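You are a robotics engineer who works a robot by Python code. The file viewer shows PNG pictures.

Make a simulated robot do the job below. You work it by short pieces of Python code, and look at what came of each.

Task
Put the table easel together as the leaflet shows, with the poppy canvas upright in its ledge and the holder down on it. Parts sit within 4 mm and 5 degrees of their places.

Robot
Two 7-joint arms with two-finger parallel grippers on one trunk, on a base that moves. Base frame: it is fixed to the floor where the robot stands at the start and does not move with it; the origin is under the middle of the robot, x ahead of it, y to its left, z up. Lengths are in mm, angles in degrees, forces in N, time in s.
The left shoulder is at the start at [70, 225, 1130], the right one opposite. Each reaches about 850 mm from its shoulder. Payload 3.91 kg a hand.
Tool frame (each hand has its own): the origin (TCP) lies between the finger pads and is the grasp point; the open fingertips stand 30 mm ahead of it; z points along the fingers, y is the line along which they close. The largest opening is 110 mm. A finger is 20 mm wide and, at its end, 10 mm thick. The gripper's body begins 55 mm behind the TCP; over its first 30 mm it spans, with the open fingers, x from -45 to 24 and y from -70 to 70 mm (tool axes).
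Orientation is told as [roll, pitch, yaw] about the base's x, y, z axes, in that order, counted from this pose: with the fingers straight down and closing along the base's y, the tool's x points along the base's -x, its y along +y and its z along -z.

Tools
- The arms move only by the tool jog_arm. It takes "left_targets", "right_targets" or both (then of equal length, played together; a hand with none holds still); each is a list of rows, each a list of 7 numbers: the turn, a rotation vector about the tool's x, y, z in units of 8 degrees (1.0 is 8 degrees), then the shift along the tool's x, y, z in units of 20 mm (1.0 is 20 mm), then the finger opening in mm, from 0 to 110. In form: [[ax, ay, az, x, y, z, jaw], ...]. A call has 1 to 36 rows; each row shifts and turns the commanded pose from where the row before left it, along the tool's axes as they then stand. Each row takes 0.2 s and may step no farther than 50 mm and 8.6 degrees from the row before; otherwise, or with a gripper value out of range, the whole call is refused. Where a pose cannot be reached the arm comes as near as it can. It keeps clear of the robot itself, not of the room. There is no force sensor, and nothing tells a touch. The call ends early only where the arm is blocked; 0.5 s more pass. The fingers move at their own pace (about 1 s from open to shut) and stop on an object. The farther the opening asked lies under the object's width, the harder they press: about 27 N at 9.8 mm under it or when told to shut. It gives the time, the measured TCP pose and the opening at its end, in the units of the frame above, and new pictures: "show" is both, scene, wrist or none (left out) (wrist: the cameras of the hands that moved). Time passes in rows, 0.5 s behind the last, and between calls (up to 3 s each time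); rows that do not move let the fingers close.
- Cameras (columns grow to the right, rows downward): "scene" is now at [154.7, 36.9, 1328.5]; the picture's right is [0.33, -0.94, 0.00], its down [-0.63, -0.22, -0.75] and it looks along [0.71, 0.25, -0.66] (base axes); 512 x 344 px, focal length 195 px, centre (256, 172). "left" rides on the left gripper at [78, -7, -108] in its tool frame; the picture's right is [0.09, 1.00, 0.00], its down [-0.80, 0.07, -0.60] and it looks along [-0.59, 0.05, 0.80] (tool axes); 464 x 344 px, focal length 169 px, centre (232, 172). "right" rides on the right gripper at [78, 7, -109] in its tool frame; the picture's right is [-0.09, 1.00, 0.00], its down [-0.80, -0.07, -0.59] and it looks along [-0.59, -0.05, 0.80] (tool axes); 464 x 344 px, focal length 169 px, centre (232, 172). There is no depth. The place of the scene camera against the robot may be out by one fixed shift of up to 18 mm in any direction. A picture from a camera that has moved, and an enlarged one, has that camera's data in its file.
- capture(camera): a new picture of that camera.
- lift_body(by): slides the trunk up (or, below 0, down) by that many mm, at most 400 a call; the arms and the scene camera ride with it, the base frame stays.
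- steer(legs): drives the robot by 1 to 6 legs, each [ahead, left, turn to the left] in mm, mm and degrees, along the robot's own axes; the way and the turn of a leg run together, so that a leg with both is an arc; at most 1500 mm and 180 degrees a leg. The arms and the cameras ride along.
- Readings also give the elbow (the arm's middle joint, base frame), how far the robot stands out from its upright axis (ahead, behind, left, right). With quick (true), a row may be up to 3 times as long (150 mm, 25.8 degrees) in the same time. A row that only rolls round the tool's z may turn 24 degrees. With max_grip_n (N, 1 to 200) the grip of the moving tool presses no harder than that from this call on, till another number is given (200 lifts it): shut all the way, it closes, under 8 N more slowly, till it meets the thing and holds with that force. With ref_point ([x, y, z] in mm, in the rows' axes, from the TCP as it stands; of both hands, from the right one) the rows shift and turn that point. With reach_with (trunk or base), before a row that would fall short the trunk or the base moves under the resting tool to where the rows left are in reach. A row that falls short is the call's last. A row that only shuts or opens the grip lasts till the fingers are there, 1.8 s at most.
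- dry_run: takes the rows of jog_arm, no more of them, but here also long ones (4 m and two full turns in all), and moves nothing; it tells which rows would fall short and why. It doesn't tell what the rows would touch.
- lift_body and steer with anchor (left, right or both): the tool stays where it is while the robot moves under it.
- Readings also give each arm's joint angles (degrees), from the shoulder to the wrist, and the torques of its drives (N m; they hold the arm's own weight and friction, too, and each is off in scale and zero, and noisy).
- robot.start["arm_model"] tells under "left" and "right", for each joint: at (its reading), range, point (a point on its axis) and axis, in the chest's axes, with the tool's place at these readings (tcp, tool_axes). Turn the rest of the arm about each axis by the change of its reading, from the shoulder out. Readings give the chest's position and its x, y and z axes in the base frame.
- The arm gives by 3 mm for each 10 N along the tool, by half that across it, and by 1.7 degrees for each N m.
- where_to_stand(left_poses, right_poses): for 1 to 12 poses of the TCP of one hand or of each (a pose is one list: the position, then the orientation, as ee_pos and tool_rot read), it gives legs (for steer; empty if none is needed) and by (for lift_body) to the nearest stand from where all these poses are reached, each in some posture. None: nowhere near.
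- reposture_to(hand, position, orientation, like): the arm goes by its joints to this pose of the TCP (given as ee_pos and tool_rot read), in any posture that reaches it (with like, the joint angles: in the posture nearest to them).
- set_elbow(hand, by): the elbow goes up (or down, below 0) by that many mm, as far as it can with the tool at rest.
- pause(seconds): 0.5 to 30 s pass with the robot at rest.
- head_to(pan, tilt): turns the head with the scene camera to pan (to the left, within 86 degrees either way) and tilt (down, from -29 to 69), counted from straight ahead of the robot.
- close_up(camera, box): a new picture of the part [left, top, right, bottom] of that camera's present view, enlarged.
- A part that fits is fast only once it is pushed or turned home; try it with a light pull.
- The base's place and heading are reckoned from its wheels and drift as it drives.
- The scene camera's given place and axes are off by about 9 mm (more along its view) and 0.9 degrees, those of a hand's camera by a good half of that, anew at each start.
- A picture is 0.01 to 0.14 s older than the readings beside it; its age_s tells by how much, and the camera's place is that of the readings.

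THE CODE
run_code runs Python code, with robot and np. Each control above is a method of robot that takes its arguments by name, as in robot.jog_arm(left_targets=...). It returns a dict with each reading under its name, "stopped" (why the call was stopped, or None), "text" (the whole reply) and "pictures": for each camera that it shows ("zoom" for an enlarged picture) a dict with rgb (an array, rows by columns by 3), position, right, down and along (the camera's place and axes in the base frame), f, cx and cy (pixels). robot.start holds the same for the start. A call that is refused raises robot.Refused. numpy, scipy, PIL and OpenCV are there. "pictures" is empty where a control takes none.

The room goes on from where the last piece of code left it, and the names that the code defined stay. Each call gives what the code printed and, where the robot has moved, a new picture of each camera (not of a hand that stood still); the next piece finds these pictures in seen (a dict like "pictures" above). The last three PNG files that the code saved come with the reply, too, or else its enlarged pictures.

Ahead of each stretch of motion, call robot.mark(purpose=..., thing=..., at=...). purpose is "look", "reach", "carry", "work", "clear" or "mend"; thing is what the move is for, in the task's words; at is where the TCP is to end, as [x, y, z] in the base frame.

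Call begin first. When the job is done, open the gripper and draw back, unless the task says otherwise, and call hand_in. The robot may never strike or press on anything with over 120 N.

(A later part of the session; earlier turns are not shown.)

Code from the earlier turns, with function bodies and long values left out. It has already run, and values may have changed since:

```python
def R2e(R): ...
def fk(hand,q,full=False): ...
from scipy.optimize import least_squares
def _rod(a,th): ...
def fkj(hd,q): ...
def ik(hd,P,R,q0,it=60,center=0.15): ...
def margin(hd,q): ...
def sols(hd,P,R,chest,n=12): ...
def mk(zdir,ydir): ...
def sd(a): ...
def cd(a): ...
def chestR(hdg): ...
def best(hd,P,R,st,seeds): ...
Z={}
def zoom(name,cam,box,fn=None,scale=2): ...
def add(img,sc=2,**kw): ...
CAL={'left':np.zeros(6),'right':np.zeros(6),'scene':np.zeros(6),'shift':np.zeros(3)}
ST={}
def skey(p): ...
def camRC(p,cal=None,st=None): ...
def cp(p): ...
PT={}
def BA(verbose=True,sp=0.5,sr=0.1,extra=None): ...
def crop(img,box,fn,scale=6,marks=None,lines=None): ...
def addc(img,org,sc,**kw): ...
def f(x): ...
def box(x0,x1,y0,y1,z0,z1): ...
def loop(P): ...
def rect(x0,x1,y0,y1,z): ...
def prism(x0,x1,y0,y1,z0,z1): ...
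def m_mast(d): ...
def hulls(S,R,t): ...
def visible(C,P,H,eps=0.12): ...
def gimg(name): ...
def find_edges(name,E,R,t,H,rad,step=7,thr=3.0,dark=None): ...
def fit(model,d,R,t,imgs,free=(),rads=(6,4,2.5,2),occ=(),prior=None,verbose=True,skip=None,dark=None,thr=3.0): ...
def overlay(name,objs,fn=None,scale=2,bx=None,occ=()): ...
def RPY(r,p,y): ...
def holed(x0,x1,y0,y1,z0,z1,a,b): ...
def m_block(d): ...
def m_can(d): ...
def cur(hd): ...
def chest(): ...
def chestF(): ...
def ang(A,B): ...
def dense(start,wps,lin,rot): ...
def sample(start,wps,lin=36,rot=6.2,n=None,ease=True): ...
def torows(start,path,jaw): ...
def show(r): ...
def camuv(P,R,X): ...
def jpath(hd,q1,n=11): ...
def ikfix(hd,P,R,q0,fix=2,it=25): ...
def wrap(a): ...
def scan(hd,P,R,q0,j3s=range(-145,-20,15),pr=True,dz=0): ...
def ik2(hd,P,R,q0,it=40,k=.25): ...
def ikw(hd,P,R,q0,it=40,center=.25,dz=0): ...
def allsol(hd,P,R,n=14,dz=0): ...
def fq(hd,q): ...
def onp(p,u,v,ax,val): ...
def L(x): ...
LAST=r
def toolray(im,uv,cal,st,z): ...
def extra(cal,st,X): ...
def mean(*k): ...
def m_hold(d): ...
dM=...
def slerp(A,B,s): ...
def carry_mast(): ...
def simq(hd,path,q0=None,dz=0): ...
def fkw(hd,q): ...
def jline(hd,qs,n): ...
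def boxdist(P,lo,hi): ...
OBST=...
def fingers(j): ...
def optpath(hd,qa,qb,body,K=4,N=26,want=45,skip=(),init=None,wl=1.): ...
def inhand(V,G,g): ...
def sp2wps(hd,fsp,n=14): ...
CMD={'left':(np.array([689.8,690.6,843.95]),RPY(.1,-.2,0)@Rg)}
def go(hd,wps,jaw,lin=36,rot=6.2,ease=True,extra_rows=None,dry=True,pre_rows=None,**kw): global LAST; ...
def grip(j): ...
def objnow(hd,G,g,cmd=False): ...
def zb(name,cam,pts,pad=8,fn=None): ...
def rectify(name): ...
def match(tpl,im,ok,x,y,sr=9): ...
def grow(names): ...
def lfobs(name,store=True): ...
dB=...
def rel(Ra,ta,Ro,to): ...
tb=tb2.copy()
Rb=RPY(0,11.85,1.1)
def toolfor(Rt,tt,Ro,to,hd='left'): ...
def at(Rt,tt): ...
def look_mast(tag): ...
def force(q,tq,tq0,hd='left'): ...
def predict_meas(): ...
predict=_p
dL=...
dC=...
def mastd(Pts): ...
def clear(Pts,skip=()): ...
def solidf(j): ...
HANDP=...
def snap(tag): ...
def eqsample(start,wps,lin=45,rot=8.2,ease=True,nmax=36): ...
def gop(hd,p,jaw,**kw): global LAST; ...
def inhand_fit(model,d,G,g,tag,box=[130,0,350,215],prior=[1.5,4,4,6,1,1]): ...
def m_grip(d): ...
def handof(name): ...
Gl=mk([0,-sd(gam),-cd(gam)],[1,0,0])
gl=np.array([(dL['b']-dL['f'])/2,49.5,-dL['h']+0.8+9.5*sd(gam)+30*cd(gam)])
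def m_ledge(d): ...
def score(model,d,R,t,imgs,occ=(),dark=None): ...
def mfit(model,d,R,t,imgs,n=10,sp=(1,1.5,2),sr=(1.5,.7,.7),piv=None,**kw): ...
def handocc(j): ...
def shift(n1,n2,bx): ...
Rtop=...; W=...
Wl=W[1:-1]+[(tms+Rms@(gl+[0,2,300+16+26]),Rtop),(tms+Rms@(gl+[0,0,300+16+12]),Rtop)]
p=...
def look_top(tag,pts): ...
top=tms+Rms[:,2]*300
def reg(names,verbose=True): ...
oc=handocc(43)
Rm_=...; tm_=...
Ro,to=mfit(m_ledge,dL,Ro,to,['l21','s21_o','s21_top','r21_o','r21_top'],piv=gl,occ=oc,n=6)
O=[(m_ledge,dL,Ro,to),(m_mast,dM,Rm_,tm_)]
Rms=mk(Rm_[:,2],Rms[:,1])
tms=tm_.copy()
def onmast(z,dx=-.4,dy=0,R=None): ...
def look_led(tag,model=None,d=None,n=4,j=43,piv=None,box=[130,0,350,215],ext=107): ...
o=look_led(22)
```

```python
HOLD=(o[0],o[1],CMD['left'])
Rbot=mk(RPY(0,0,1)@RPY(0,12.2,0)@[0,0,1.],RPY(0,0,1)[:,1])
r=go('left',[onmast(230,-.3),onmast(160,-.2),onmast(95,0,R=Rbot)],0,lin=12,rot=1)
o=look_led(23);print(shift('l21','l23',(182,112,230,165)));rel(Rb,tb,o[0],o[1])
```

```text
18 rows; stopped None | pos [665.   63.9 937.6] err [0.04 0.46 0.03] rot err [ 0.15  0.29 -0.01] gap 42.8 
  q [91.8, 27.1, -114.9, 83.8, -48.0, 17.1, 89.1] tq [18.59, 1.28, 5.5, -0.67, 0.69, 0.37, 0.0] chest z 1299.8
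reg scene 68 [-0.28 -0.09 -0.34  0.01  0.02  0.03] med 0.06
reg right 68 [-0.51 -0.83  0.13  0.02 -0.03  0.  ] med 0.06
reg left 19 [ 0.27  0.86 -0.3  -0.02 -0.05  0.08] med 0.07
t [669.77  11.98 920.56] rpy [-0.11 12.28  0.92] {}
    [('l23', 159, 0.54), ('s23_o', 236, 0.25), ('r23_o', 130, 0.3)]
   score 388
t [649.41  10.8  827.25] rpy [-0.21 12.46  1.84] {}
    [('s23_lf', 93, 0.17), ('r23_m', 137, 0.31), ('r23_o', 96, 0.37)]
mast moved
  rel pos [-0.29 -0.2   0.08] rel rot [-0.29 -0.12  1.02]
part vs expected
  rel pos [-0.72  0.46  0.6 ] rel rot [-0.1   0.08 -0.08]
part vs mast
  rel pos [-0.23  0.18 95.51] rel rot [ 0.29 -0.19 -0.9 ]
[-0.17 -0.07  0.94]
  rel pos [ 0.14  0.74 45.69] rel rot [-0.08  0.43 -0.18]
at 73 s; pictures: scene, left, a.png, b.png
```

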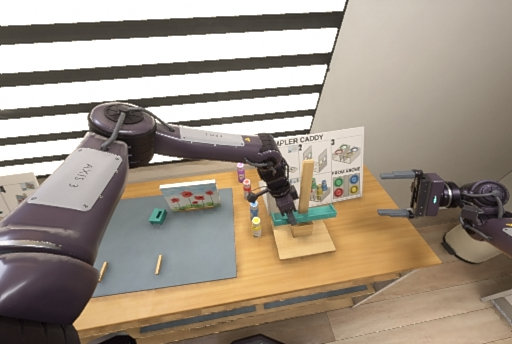

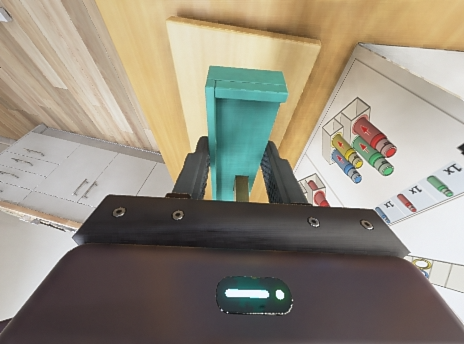

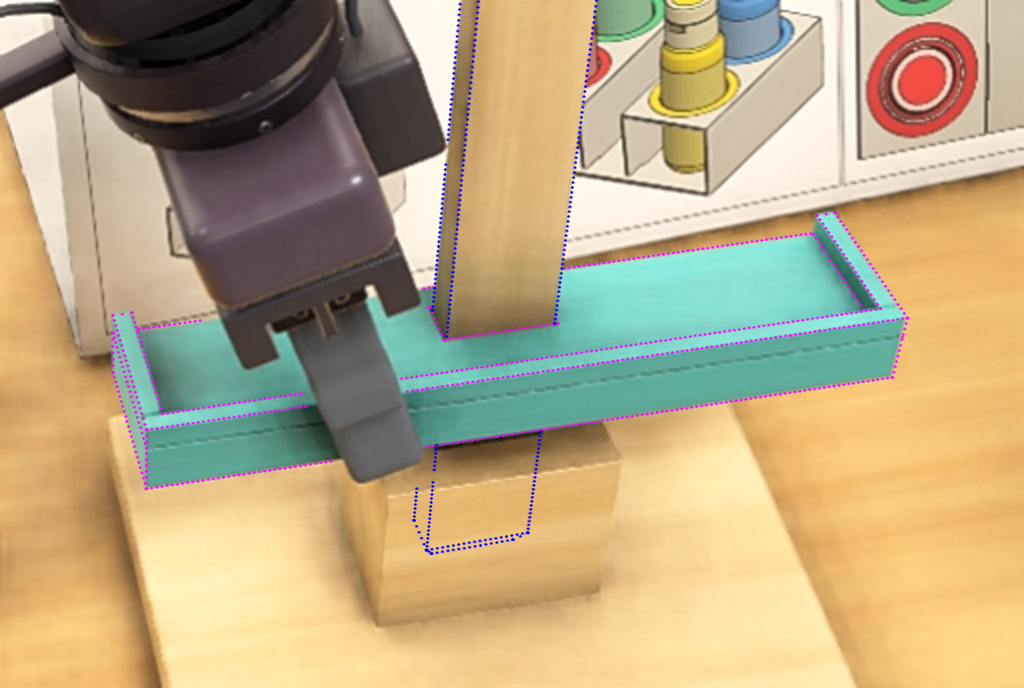

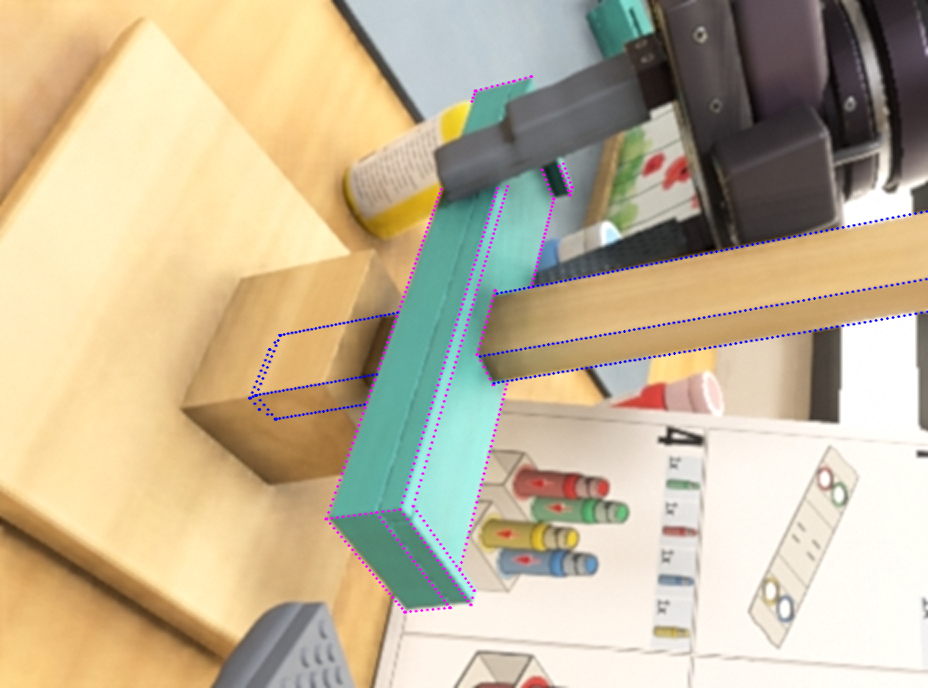

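```python
HOLD=(o[0],o[1],CMD['left']);tq0=LAST['left_joint torques']
r=go('left',[at(Rb,tb+Rb@[0,.4,15.8+6]),at(Rb,tb+Rb@[0,.3,15.8-1.0])+(.5,)],0,lin=7,rot=1)
print('force',force(LAST['left_joint angles'],LAST['left_joint torques'],tq0))
o=look_led(24);print(shift('l21','l24',(182,112,230,165)));rel(Rb,tb,o[0],o[1])
```

```text
8 rows; stopped None | pos [658.5  63.4 908.2] err [0.29 0.57 0.76] rot err [-0.24  0.31 -0.14] gap 43.0 
  q [88.3, 26.1, -115.5, 82.0, -45.7, 15.0, 87.8] tq [16.24, 1.38, 4.45, -1.06, 0.27, -0.12, 0.05] chest z 1301.1
force [-0.84  1.17  5.63]
reg right 68 [-0.45 -1.    0.14 -0.   -0.04  0.01] med 0.07
reg left 13 [ 0.58  0.1  -0.4  -0.01 -0.01  0.07] med 0.08
reg scene 69 [-0.29 -0.08 -0.37 -0.    0.01  0.03] med 0.06
t [664.13  11.64 891.82] rpy [-0.22 11.98  0.81] {}
    [('l24', 157, 0.53), ('s24_o', 223, 0.28), ('r24_o', 137, 0.27)]
   score 382
t [649.09  10.5  827.37] rpy [-0.38 12.74  1.75] {}
    [('s24_lf', 93, 0.23), ('r24_m', 152, 0.27), ('r24_o', 95, 0.28)]
mast moved
  rel pos [-0.63 -0.49  0.13] rel rot [-0.44  0.15  0.92]
part vs expected
  rel pos [0.52 0.2  1.6 ] rel rot [-0.16  0.13 -0.28]
part vs mast
  rel pos [ 0.49  0.24 66.19] rel rot [ 0.36 -0.76 -0.92]
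[-0.2  -0.06  0.94]
  rel pos [ 0.52  0.5  16.4 ] rel rot [-0.16  0.13 -0.28]
at 75 s; pictures: scene, left, a.png, b.png
```

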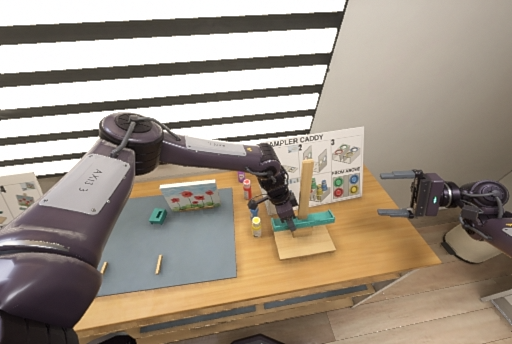

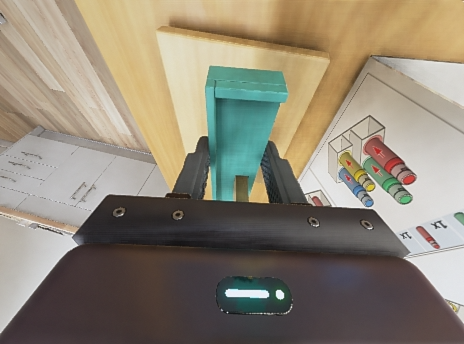

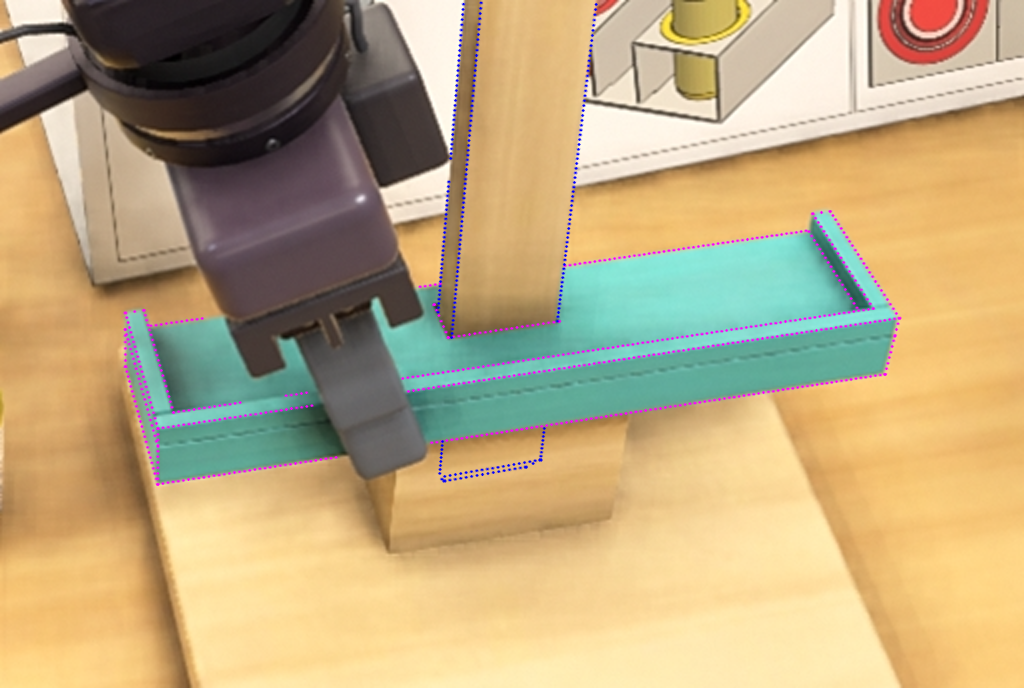

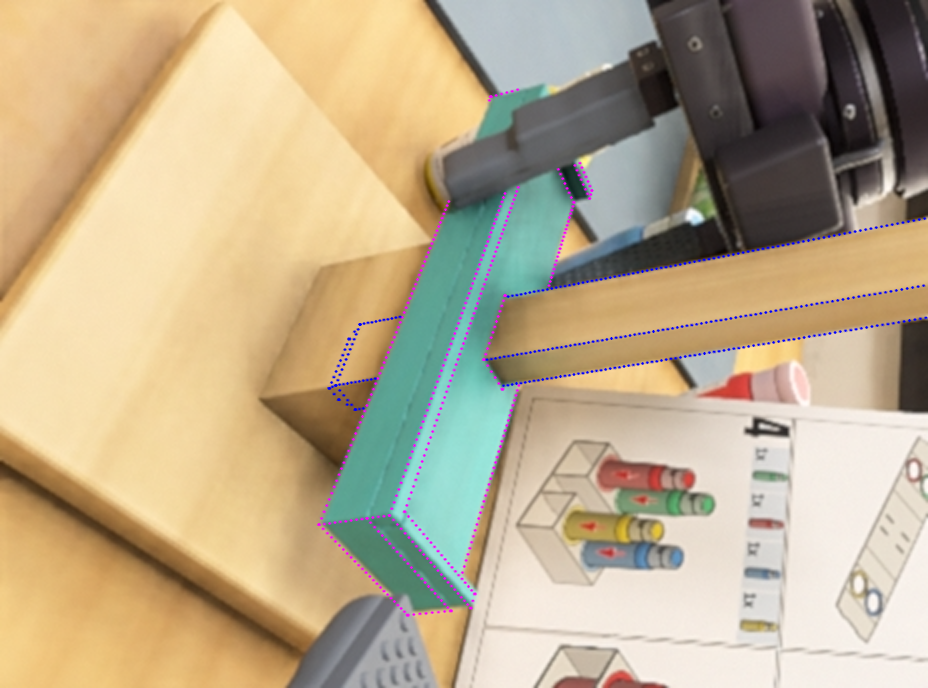

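```python
Rli,tli=o[0].copy(),o[1].copy()
dC.update(W=200,H=149.5,T=16.5);Rc=RPY(0,0,-.65);tc=np.array([833.7,404.1,806.8])
gam=24;Gc=mk([0,-sd(gam),-cd(gam)],[1,0,0]);gc=np.array([-dC['T']/2,38,dC['H']-37])-Gc[:,2]*30
print(gc,(np.array([[-45,0,-68],[-24,0,-57],[-13,0,-20],[-10,0,30]])@Gc.T+gc))
Pgc,Rgc=tc+Rc@gc,Rc@Gc
OBST['ledge_i']=([628,-100,872],[682,121,908]);OBST['block']=([625,-27,800],[685,47,880])
P0,R0_=CMD['left']
Ppc=Pgc+[0,8,62]
wp=[(P0+Rb@[0,14,45],R0_),(np.array([715,190,1020.]),slerp(R0_,Rgc,.4)),(np.array([795,370,1045.]),slerp(R0_,Rgc,.9)),(Ppc,Rgc)]
body=np.vstack([HANDP,fingers(60)])
p=sample(CMD['left'],wp,lin=40)
for P,R in p:print(np.round(P),round(clear(P+body@R.T).min()),round(mastd(P+body@R.T).min()))
simq('left',p[::3]+[(Pgc,Rgc)])
can_in=lambda x,z:(tli+Rli@(gc+[x,0,z]),Rli@Gc)
carry=[(Pgc+[0,0,45],Rgc),(np.array([780,380,1075.]),slerp(Rgc,Rli@Gc,.3)),(np.array([690,220,1085.]),slerp(Rgc,Rli@Gc,.8)),can_in(-35,35),can_in(-7,20),can_in(-7,0)]
print(robot.dry_run(left_targets=torows(CMD['left'],p+[(Pgc,Rgc)]+carry,60))['text'])
```

```text
[ -8.25  50.2  139.91] [[ -8.25  36.75 220.33]
 [ -8.25  51.46 201.74]
 [ -8.25  46.46 163.46]
 [ -8.25  28.86 116.57]]
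[660.  66. 921.] 1 14
[666.  75. 947.] 7 22
[676.  94. 972.] 32 42
[688. 124. 993.] 57 72
[ 702.  158. 1010.] 70 107
[ 716.  191. 1020.] 79 142
[ 730.  224. 1028.] 89 174
[ 746.  257. 1034.] 69 208
[ 762.  292. 1039.] 51 244
[ 777.  326. 1043.] 52 279
[ 791.  360. 1045.] 54 313
[ 804.  393. 1042.] 52 347
[ 815.  426. 1029.] 39 381
[ 823.  451. 1015.] 28 407
[ 826.  462. 1009.] 23 419
[660.  66. 921.] [89, 27, -114, 83, -48, 15, 87](33) 0.0 0.0
[688. 124. 993.] [98, 40, -113, 93, -54, 18, 84](30) 0.0 0.0
[ 730.  224. 1028.] [105, 57, -116, 98, -58, 19, 71](26) 0.0 0.0
[ 777.  326. 1043.] [110, 68, -118, 93, -63, 23, 53](21) 0.0 0.0
[ 815.  426. 1029.] [109, 74, -120, 80, -66, 28, 35](18) 0.0 0.0
[826. 454. 947.] [95, 71, -121, 71, -54, 31, 31](26) 0.0 0.0
every row is in reach
at 75 s; pictures: scene
```

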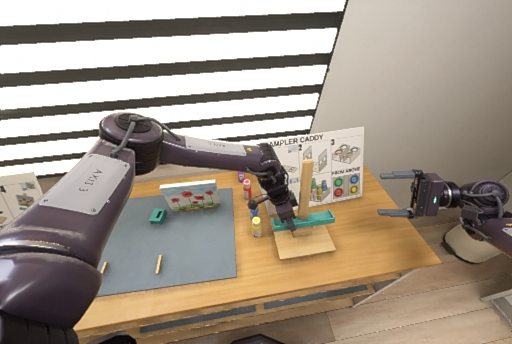

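```python
robot.mark(purpose='clear',thing='ledge',at=L(wp[0][0]))
r=robot.jog_arm(left_targets=grip(60));LAST=r;print(r['left_finger_gap'])
robot.mark(purpose='reach',thing='poppy canvas',at=L(Pgc))
r=go('left',[wp[0]+(.55,)]+wp[1:],lambda s:np.interp(s,[0,.4,.8,1],[60,60,46,46]),lin=40)
zoom('l25','left',[130,0,350,215]);zoom('s25_parts','scene',[135,160,245,235]);snap(25)
zoom('s25_led','scene',[262,190,348,248]);zb('r25_led','right',[tli+Rli@[x,y,0] for x in(-30,14) for y in(-107,107)],pad=14);zb('r25_m','right',[tb-[0,0,60],tb+Rb[:,2]*260]);zoom('s25_top','scene',[265,148,351,206])
om=hulls(m_mast(dM)[1],Rms,tms);ob=hulls(m_block(dB)[1],Rb,tb)
Rli,tli=mfit(m_ledge,dL,Rli,tli,['s25_led','r25_led'],n=3,occ=om);rel(Rb,tb,Rli,tli)
_,Rm_,tm_,_=fit(m_mast,dM,Rms,tms,['s25_top','s25_led','r25_m','r25_led'],rads=(4,3,2),occ=ob+hulls(m_ledge(dL)[1],Rli,tli),prior=[1,1,1,2,2,.5]);rel(Rb,tb,Rm_,tm_)
overlay('l25',[(m_can,dC,Rc,tc)],'a.png');overlay('s25_led',[(m_ledge,dL,Rli,tli),(m_mast,dM,Rm_,tm_),(m_block,dB,Rb,tb)],'b.png');overlay('s25_parts',[(m_can,dC,Rc,tc)],'c.png');
```

```text
60.1
16 rows; stopped None | pos [ 827.9  461.5 1009.2] err [ 1.88 -0.89  0.49] rot err [ 0.3   0.09 -0.09] gap 46.0 
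  q [109.4, 73.7, -124.9, 74.5, -63.9, 30.5, 29.7] tq [12.28, -5.21, 5.69, -1.93, 0.64, 0.3, 0.11] chest z 1300.9
reg scene 94 [-0.32 -0.24  0.03  0.    0.03  0.04] med 0.05
reg right 68 [ 0.78 -0.25 -0.28  0.03  0.08  0.18] med 0.06
t [663.96  11.88 891.93] rpy [-0.03 12.25  1.21] {}
    [('s25_led', 256, 0.24), ('r25_led', 172, 0.22)]
   score 363
  rel pos [ 0.34  0.75 16.48] rel rot [-0.05  0.4   0.11]
t [649.61  10.86 827.17] rpy [-0.31 12.63  0.63] {}
    [('s25_top', 130, 0.36), ('s25_led', 75, 0.36), ('r25_m', 149, 0.3), ('r25_led', 93, 0.39)]
  rel pos [ -0.43   0.   -49.85] rel rot [-0.21  0.79 -0.46]
at 81 s; pictures: scene, left, a.png, b.png, c.png
```

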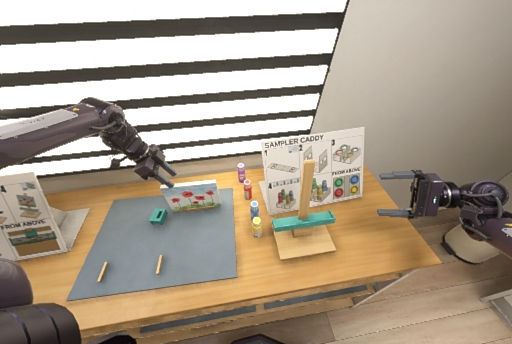

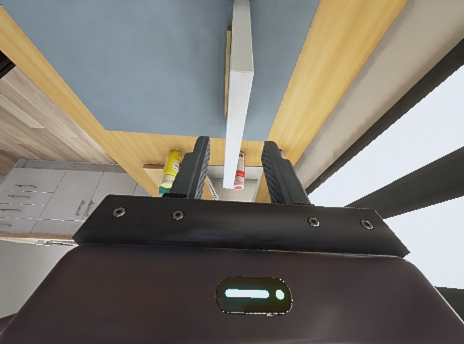

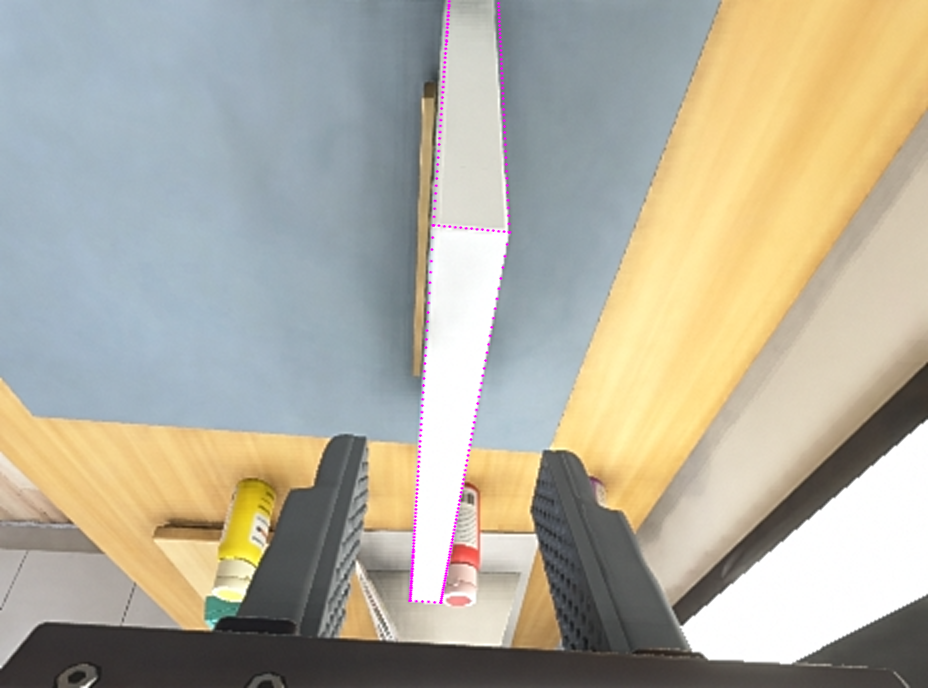

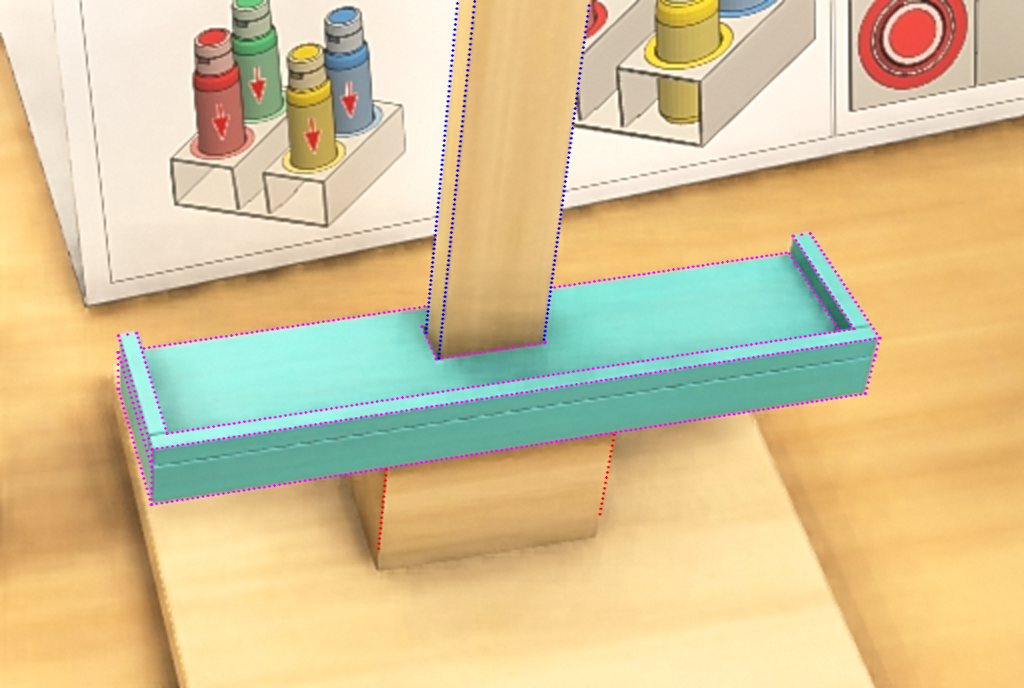

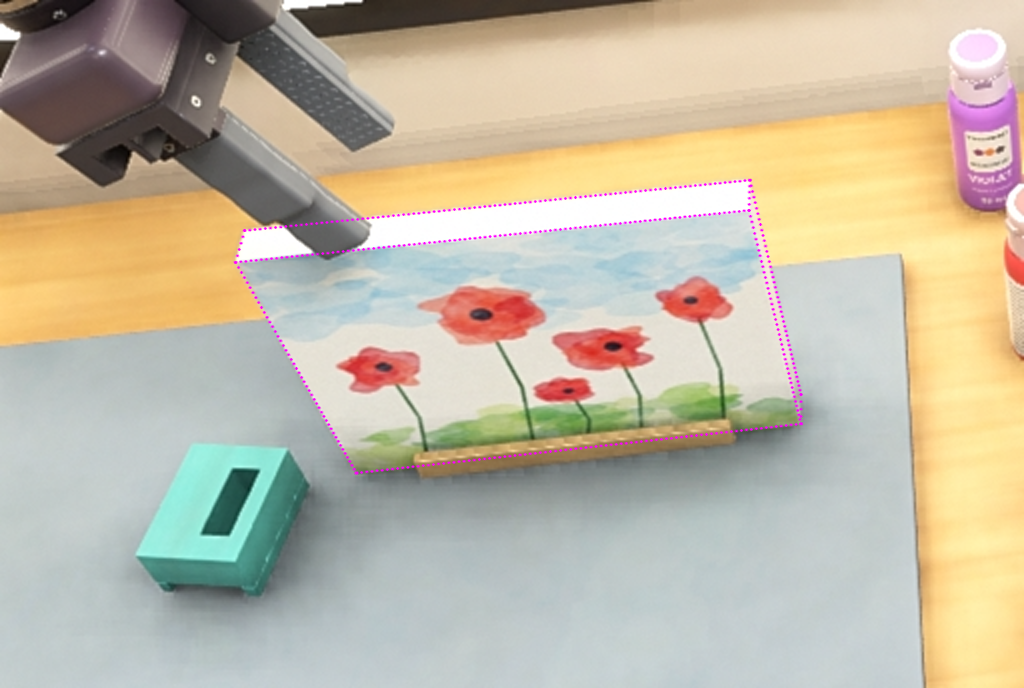

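```python
Rms=mk(Rm_[:,2],RPY(0,0,.9)[:,1]);tms=tm_.copy()
Pgc2=Pgc+[-1.2,0,0]
r=go('left',[(Pgc2,Rgc)],lambda s:np.interp(s,[0,1],[46,36]),lin=16,extra_rows=grip(0))
zoom('l26','left',[130,0,350,215])
if 12<LAST['left_finger_gap']<20:
    robot.mark(purpose='carry',thing='poppy canvas',at=L(can_in(-7,0)[0]))
    r=go('left',[(Pgc2+[0,0,10],Rgc)],0,lin=4)
    zoom('l27','left',[130,0,350,215]);zoom('s27_parts','scene',[135,160,245,235]);snap(27);zoom('r27_parts','right',[195,30,275,100])
    Ro,to=mfit(m_can,dC,Rc,tc+[0,0,10],['l27','s27_parts','r27_parts'],n=3,occ=handocc(16),piv=gc);rel(Rc,tc,Ro,to)
    overlay('l27',[(m_can,dC,Ro,to)],'a.png');overlay('s27_parts',[(m_can,dC,Ro,to)],'b.png');overlay('r27_parts',[(m_can,dC,Ro,to)],'c.png')
```

```text
7 rows; stopped None | pos [824.7 452.3 946.6] err [-0.12 -2.09 -0.11] rot err [0.   0.09 0.11] gap 16.6 
  q [98.4, 71.3, -124.0, 73.0, -52.5, 30.6, 33.2] tq [13.15, -2.17, 5.19, -2.48, 0.59, 0.37, 0.08] chest z 1300.9
5 rows; stopped None | pos [823.5 453.9 957.5] err [-1.32 -0.49  0.79] rot err [0.1  0.09 0.11] gap 16.6 
  q [100.2, 72.2, -123.5, 73.9, -54.9, 30.0, 32.7] tq [13.64, -2.4, 5.57, -2.16, 0.55, 0.44, 0.08] chest z 1300.9
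reg scene 94 [-0.59 -0.08  0.06  0.01  0.05  0.04] med 0.05
reg right 68 [ 0.92 -0.22 -0.34  0.03  0.08  0.18] med 0.05
t [831.53 404.54 819.8 ] rpy [-0.04 -0.05 -0.36] {}
    [('l27', 120, 0.39), ('s27_parts', 134, 0.33), ('r27_parts', 113, 0.75)]
   score 240
  rel pos [-2.18  0.41 13.  ] rel rot [-0.04 -0.05  0.29]
at 84 s; pictures: scene, left, a.png, b.png, c.png
```

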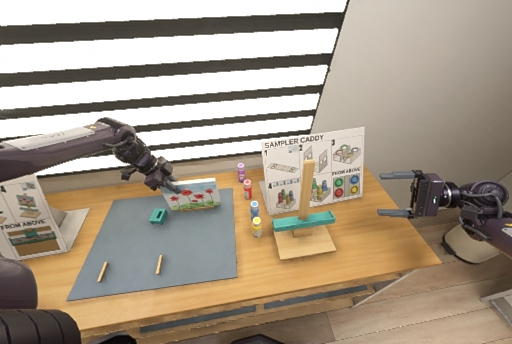

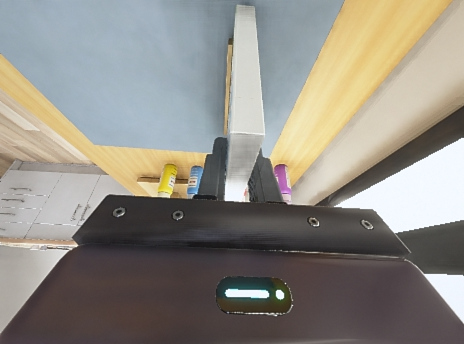

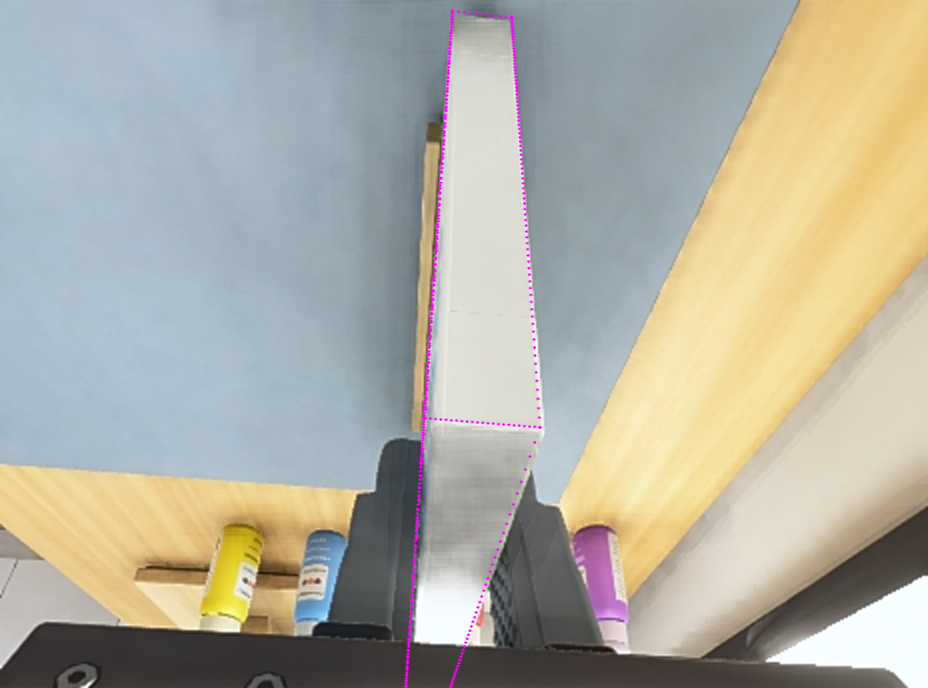

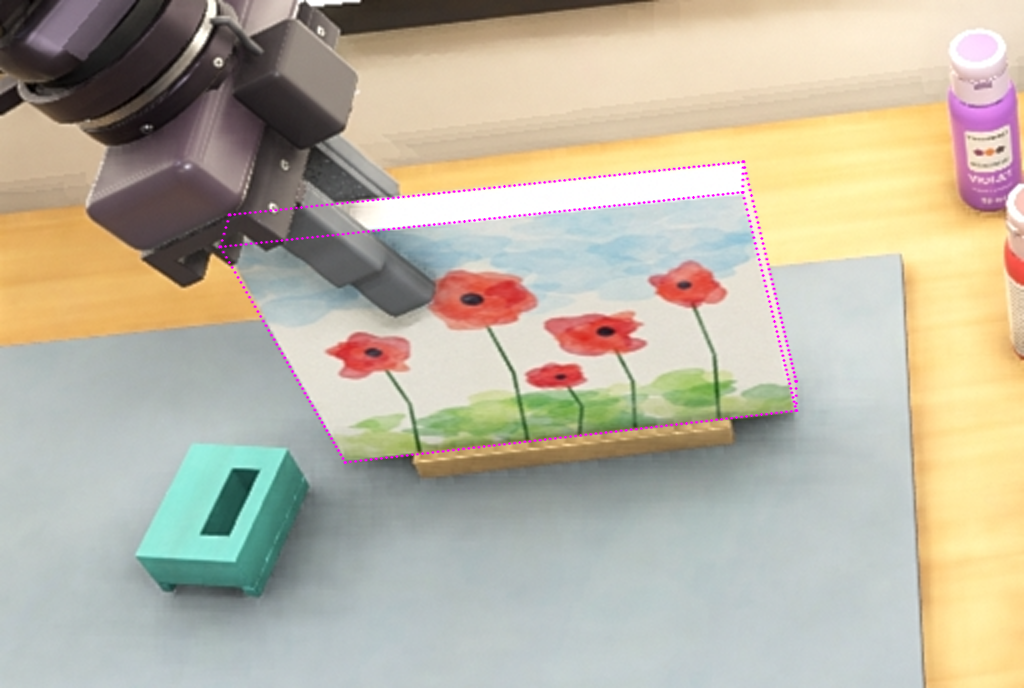

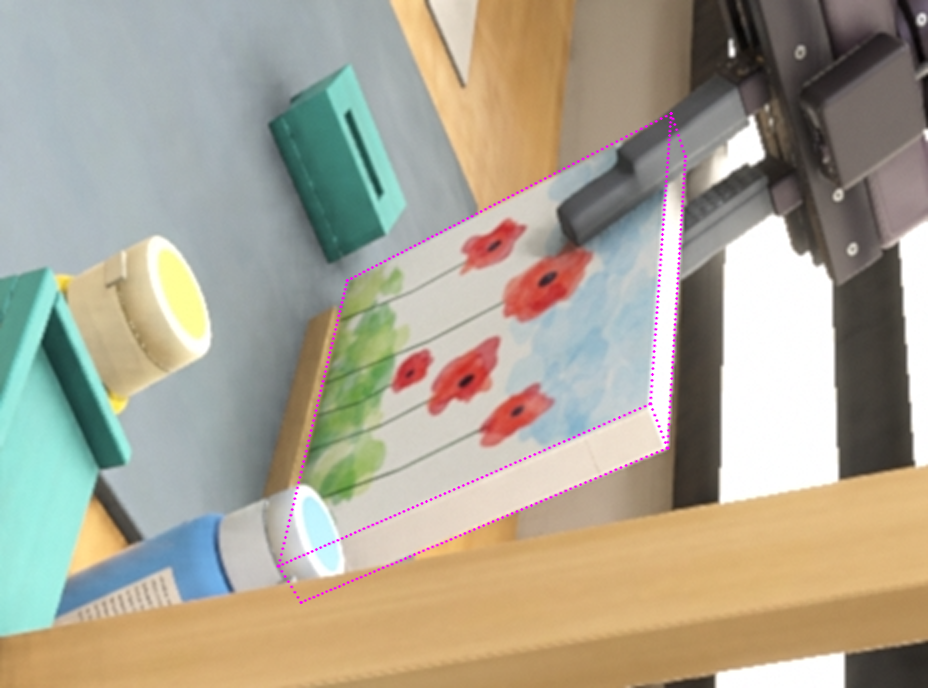

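```python
dC.update(T=17.0)
HOLD=(Rc@RPY(0,0,0),tc+[-1.2,0,10.5],CMD['left'])
Rci=mk(Rms[:,2],Rli[:,1])
def can_at(x,z,y=0,R=None):return at(Rci if R is None else R,tli+Rci@[x,y,z])
P0,R0_=CMD['left'];Re=can_at(0,0)[1]
wp=[(P0+[0,0,35],R0_,.6),(P0+[-25,-25,105],slerp(R0_,Re,.15)),(np.array([735,330,1090.]),slerp(R0_,Re,.5)),(np.array([672,190,1090.]),slerp(R0_,Re,.9)),can_at(-38,42,35),can_at(-26,28,3)+(.6,),can_at(-10,17)+(.4,)]
canP=inhand(np.array([[x,y,z] for x in(-17,0) for y in np.linspace(-100,100,11) for z in np.linspace(0,150,4)]),Gc,gc)
body=np.vstack([HANDP,fingers(17),canP]);OBST.pop('canvas',None);OBST['rack']=([808,330,800],[843,478,828])
p=sample(CMD['left'],wp,lin=30)
for P,R in p:print(np.round(P),round(clear(P+body@R.T,('mast','ledge_i','rack')).min()),round(mastd(P+body@R.T).min()),round(boxdist(P+body@R.T,*OBST['ledge_i']).min()),round(boxdist(P+body@R.T,*OBST['rack']).min()))
print(len(p),robot.dry_run(left_targets=torows(CMD['left'],p+[can_at(-7,0)],0))['text'])
```

```text
[825. 454. 962.] 15 304 226 -6
[825. 454. 974.] 16 303 226 6
[825. 454. 994.] 22 301 226 26
[ 819.  449. 1022.] 49 291 217 54
[ 807.  437. 1051.] 55 274 200 83
[ 795.  423. 1066.] 47 257 182 98
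[ 780.  403. 1076.] 39 233 157 111
[ 763.  378. 1084.] 41 204 129 125
[ 747.  351. 1089.] 46 174 100 138
[ 732.  325. 1090.] 47 147 74 148
[ 718.  299. 1090.] 47 121 54 158
[ 704.  273. 1090.] 48 95 44 170
[ 692.  246. 1090.] 48 68 43 184
[ 681.  219. 1090.] 48 41 43 200
[ 672.  192. 1090.] 48 19 43 218
[ 666.  162. 1089.] 48 21 42 237
[ 660.  131. 1085.] 46 26 39 257
[ 657.  104. 1080.] 43 29 34 274
[ 658.   84. 1074.] 42 27 28 284
[ 664.   68. 1066.] 44 20 20 289
[ 670.   64. 1058.] 40 12 11 286
[ 676.   63. 1051.] 33 5 5 281
[ 679.   63. 1048.] 30 1 2 278
23 every row is in reach
at 84 s; pictures: scene
```

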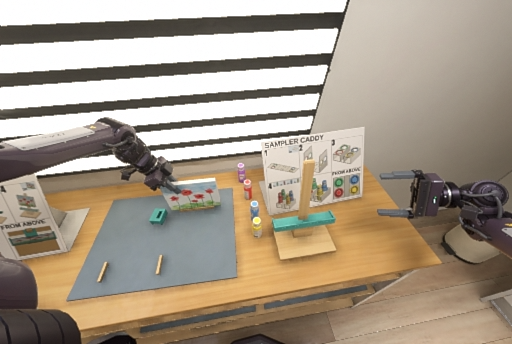

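```python
wp[3]=(np.array([665,190,1090.]),slerp(R0_,Re,.9))
r=go('left',wp,0,lin=30)
def look_can(tag,n=3,free=()):
    Ro,to=predict();pts=[to+Ro@[x,y,z] for x in(-17,0) for y in(-107,107) for z in(-30,150)];low=[tli+Rli@[x,y,z] for x in(-30,14) for y in(-107,107) for z in(-16,30)]
    zoom(f's{tag}_lf','scene',[255,120,375,215]);zoom(f'r{tag}_lf','right',[160,105,310,215]);zb(f's{tag}_o','scene',pts);zb(f'r{tag}_o','right',pts);zb(f'r{tag}_low','right',low);zb(f's{tag}_low','scene',low);zoom(f'l{tag}','left',[130,0,350,215]);zoom(f'l{tag}_lf','left',[232,0,464,205]);zoom(f'l{tag}_low','left',[185,0,300,85])
    reg([f's{tag}_lf',f'r{tag}_lf',f'l{tag}',f'l{tag}_lf']);oc=handocc(LAST['left_finger_gap']);om=hulls(m_mast(dM)[1],Rms,tms);ol=hulls(m_ledge(dL)[1],Rli,tli)
    ims=[f's{tag}_o',f'r{tag}_o',f'r{tag}_low',f's{tag}_low',f'l{tag}',f'l{tag}_low']
    R1,t1=mfit(m_can,dC,Ro,to,ims,piv=gc,occ=oc+om+ol,n=n,sp=(1,1,1),sr=(.5,.5,.5))
    if free:d2,R1,t1,_=fit(m_can,dC,R1,t1,ims,occ=oc+om+ol,free=free,rads=(4,3,2));dC.update(d2)
    _,R2,t2,_=fit(m_ledge,dL,Rli,tli,ims[2:],rads=(4,3,2),occ=oc+om+hulls(m_can(dC)[1],R1,t1))
    print('ledge moved');rel(Rli,tli,R2,t2);print('canvas vs expected');rel(Ro,to,R1,t1);print('canvas vs ledge');rel(R2,t2,R1,t1)
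    O=[(m_can,dC,R1,t1),(m_ledge,dL,R2,t2),(m_mast,dM,Rms,tms)];overlay(f's{tag}_o',O,'a.png',occ=oc);overlay(f'r{tag}_low',O,'b.png',occ=oc);overlay(f'l{tag}_low',O,'c.png',occ=oc)
    return R1,t1,R2,t2
o=look_can(28,free=('T','W','H'))
```

```text
23 rows; stopped None | pos [ 679.9   61.9 1049. ] err [ 0.64 -1.02  0.61] rot err [ 0.36  0.03 -0.12] gap 16.6 
  q [100.2, 33.9, -107.3, 89.7, -54.5, 22.2, 91.7] tq [18.87, 0.28, 6.29, -2.43, 1.13, 0.34, 0.05] chest z 1300.4
reg left 81 [-0.11  0.36 -0.35 -0.06 -0.02  0.06] med 0.07
reg right 56 [-0.25 -0.64 -1.27  0.08  0.03  0.05] med 0.05
reg scene 54 [-0.27 -0.09 -0.28  0.01  0.02  0.04] med 0.05
t [659.08  11.19 912.15] rpy [ 0.28 12.55  1.22] {}
    [('s28_o', 184, 0.56), ('r28_o', 150, 0.37), ('r28_low', 111, 0.28), ('s28_low', 128, 0.23), ('l28', 129, 0.29), ('l28_low', 151, 0.29)]
   score 600
t [659.1   11.42 912.14] rpy [ 0.4  12.62  1.26] {'T': 17.01, 'W': 199.56, 'H': 148.75}
    [('s28_o', 185, 0.24), ('r28_o', 157, 0.37), ('r28_low', 121, 0.32), ('s28_low', 129, 0.18), ('l28', 129, 0.31), ('l28_low', 152, 0.36)]
t [664.1   11.74 891.9 ] rpy [-0.19 11.31  1.11] {}
    [('r28_low', 152, 0.41), ('s28_low', 195, 0.31), ('l28', 46, 0.28), ('l28_low', 70, 0.32)]
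ledge moved
  rel pos [ 0.14 -0.14 -0.  ] rel rot [-0.14 -0.94 -0.1 ]
canvas vs expected
  rel pos [ 0.83 -0.42  1.65] rel rot [ 0.57 -0.02  0.05]
canvas vs ledge
  rel pos [-8.88 -0.29 18.87] rel rot [0.56 1.31 0.15]
at 90 s; pictures: scene, left, a.png, b.png, c.png
```

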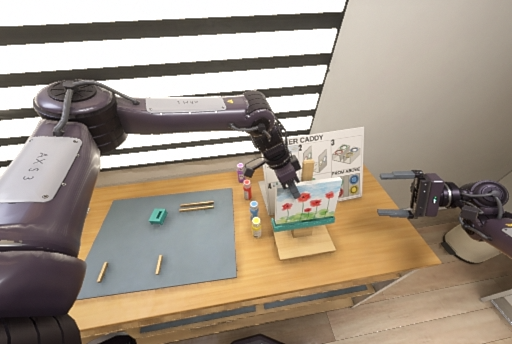

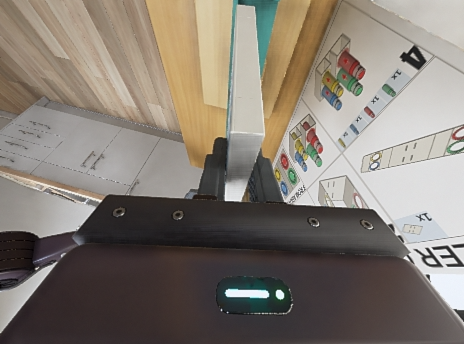

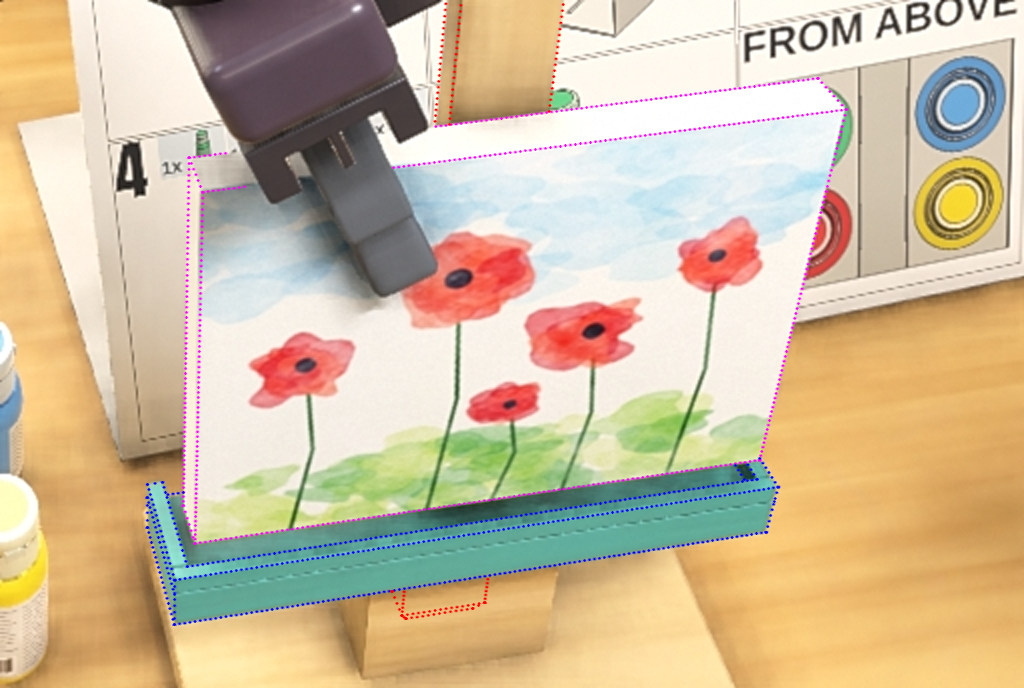

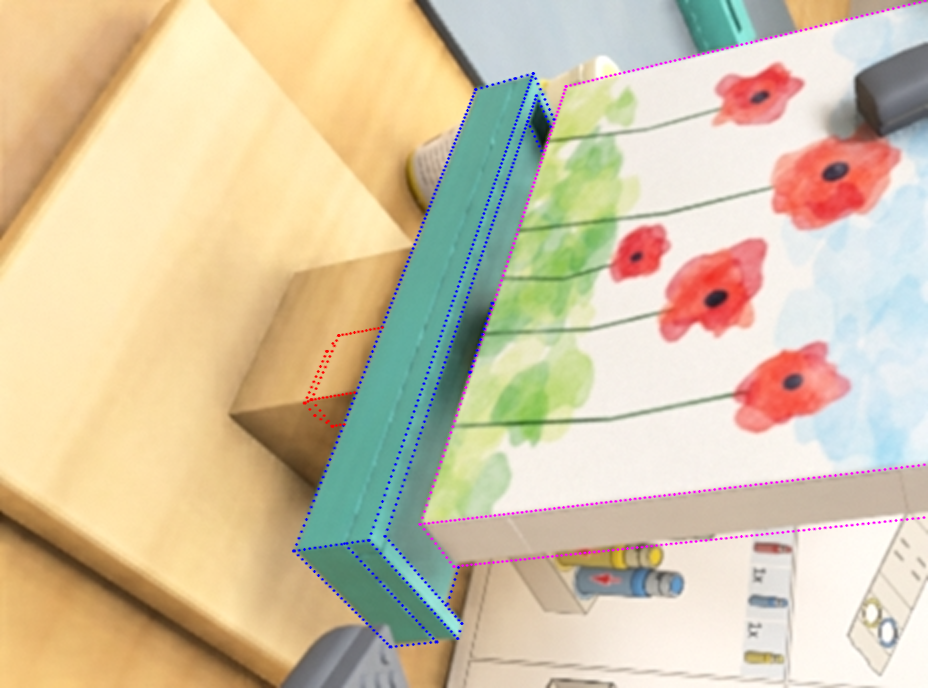

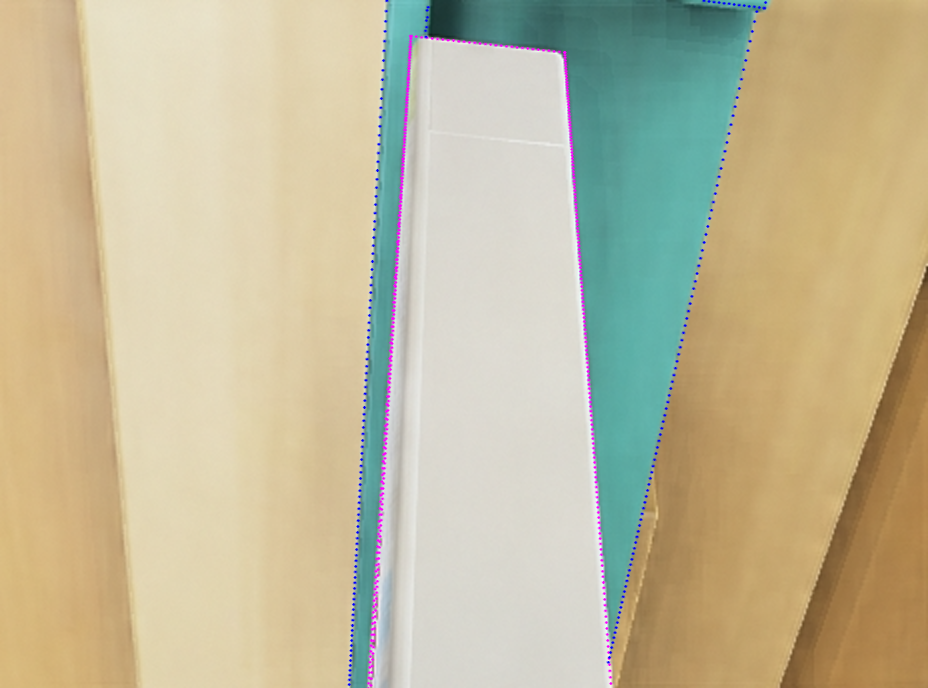

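```python
dC.update(W=199.8,H=149.3);HOLD=(o[0],o[1],CMD['left']);tli=(tli+o[3])/2;Rli=RPY(0,0,1.15)@RPY(-.1,11.9,0)
Rci=RPY(0,0,1.15)@RPY(-.1,12.4,0);tq0=LAST['left_joint torques']
robot.mark(purpose='carry',thing='poppy canvas into the ledge',at=L(can_at(-6.2,0)[0]))
r=go('left',[can_at(-6.4,13),can_at(-6.2,3)],0,lin=3.5,rot=1)
print('force',force(LAST['left_joint angles'],LAST['left_joint torques'],tq0))
o=look_can(29)
```

```text
7 rows; stopped None | pos [ 678.7   63.2 1032. ] err [ 0.45 -1.16 -0.06] rot err [ 0.27  0.01 -0.14] gap 16.6 
  q [98.2, 34.6, -107.7, 90.2, -52.7, 20.3, 90.9] tq [18.15, -0.36, 6.34, -2.0, 1.28, 0.26, 0.06] chest z 1300.4
force [0.63 1.53 1.4 ]
reg right 57 [-0.12 -0.66 -1.16  0.08  0.02  0.05] med 0.06
reg left 79 [-0.06  0.   -0.13 -0.07  0.03  0.06] med 0.08
reg scene 58 [-0.13 -0.1  -0.28  0.    0.01  0.02] med 0.07
t [658.46  11.72 894.96] rpy [-0.48 12.36  1.21] {}
    [('s29_o', 143, 0.35), ('r29_o', 127, 0.52), ('r29_low', 82, 0.4), ('s29_low', 87, 0.26), ('l29', 132, 0.31), ('l29_low', 147, 0.29)]
   score 499
t [664.2   11.81 891.84] rpy [-0.17 11.18  1.15] {}
    [('r29_low', 150, 0.41), ('s29_low', 197, 0.4), ('l29', 108, 0.37), ('l29_low', 146, 0.8)]
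ledge moved
  rel pos [ 0.18 -0.   -0.04] rel rot [-0.07 -0.72 -0.  ]
canvas vs expected
  rel pos [ 0.1   0.02 -1.22] rel rot [-0.39 -0.04  0.06]
canvas vs ledge
  rel pos [-6.24  0.02  1.95] rel rot [-0.32  1.18  0.07]
at 92 s; pictures: scene, left, a.png, b.png, c.png
```

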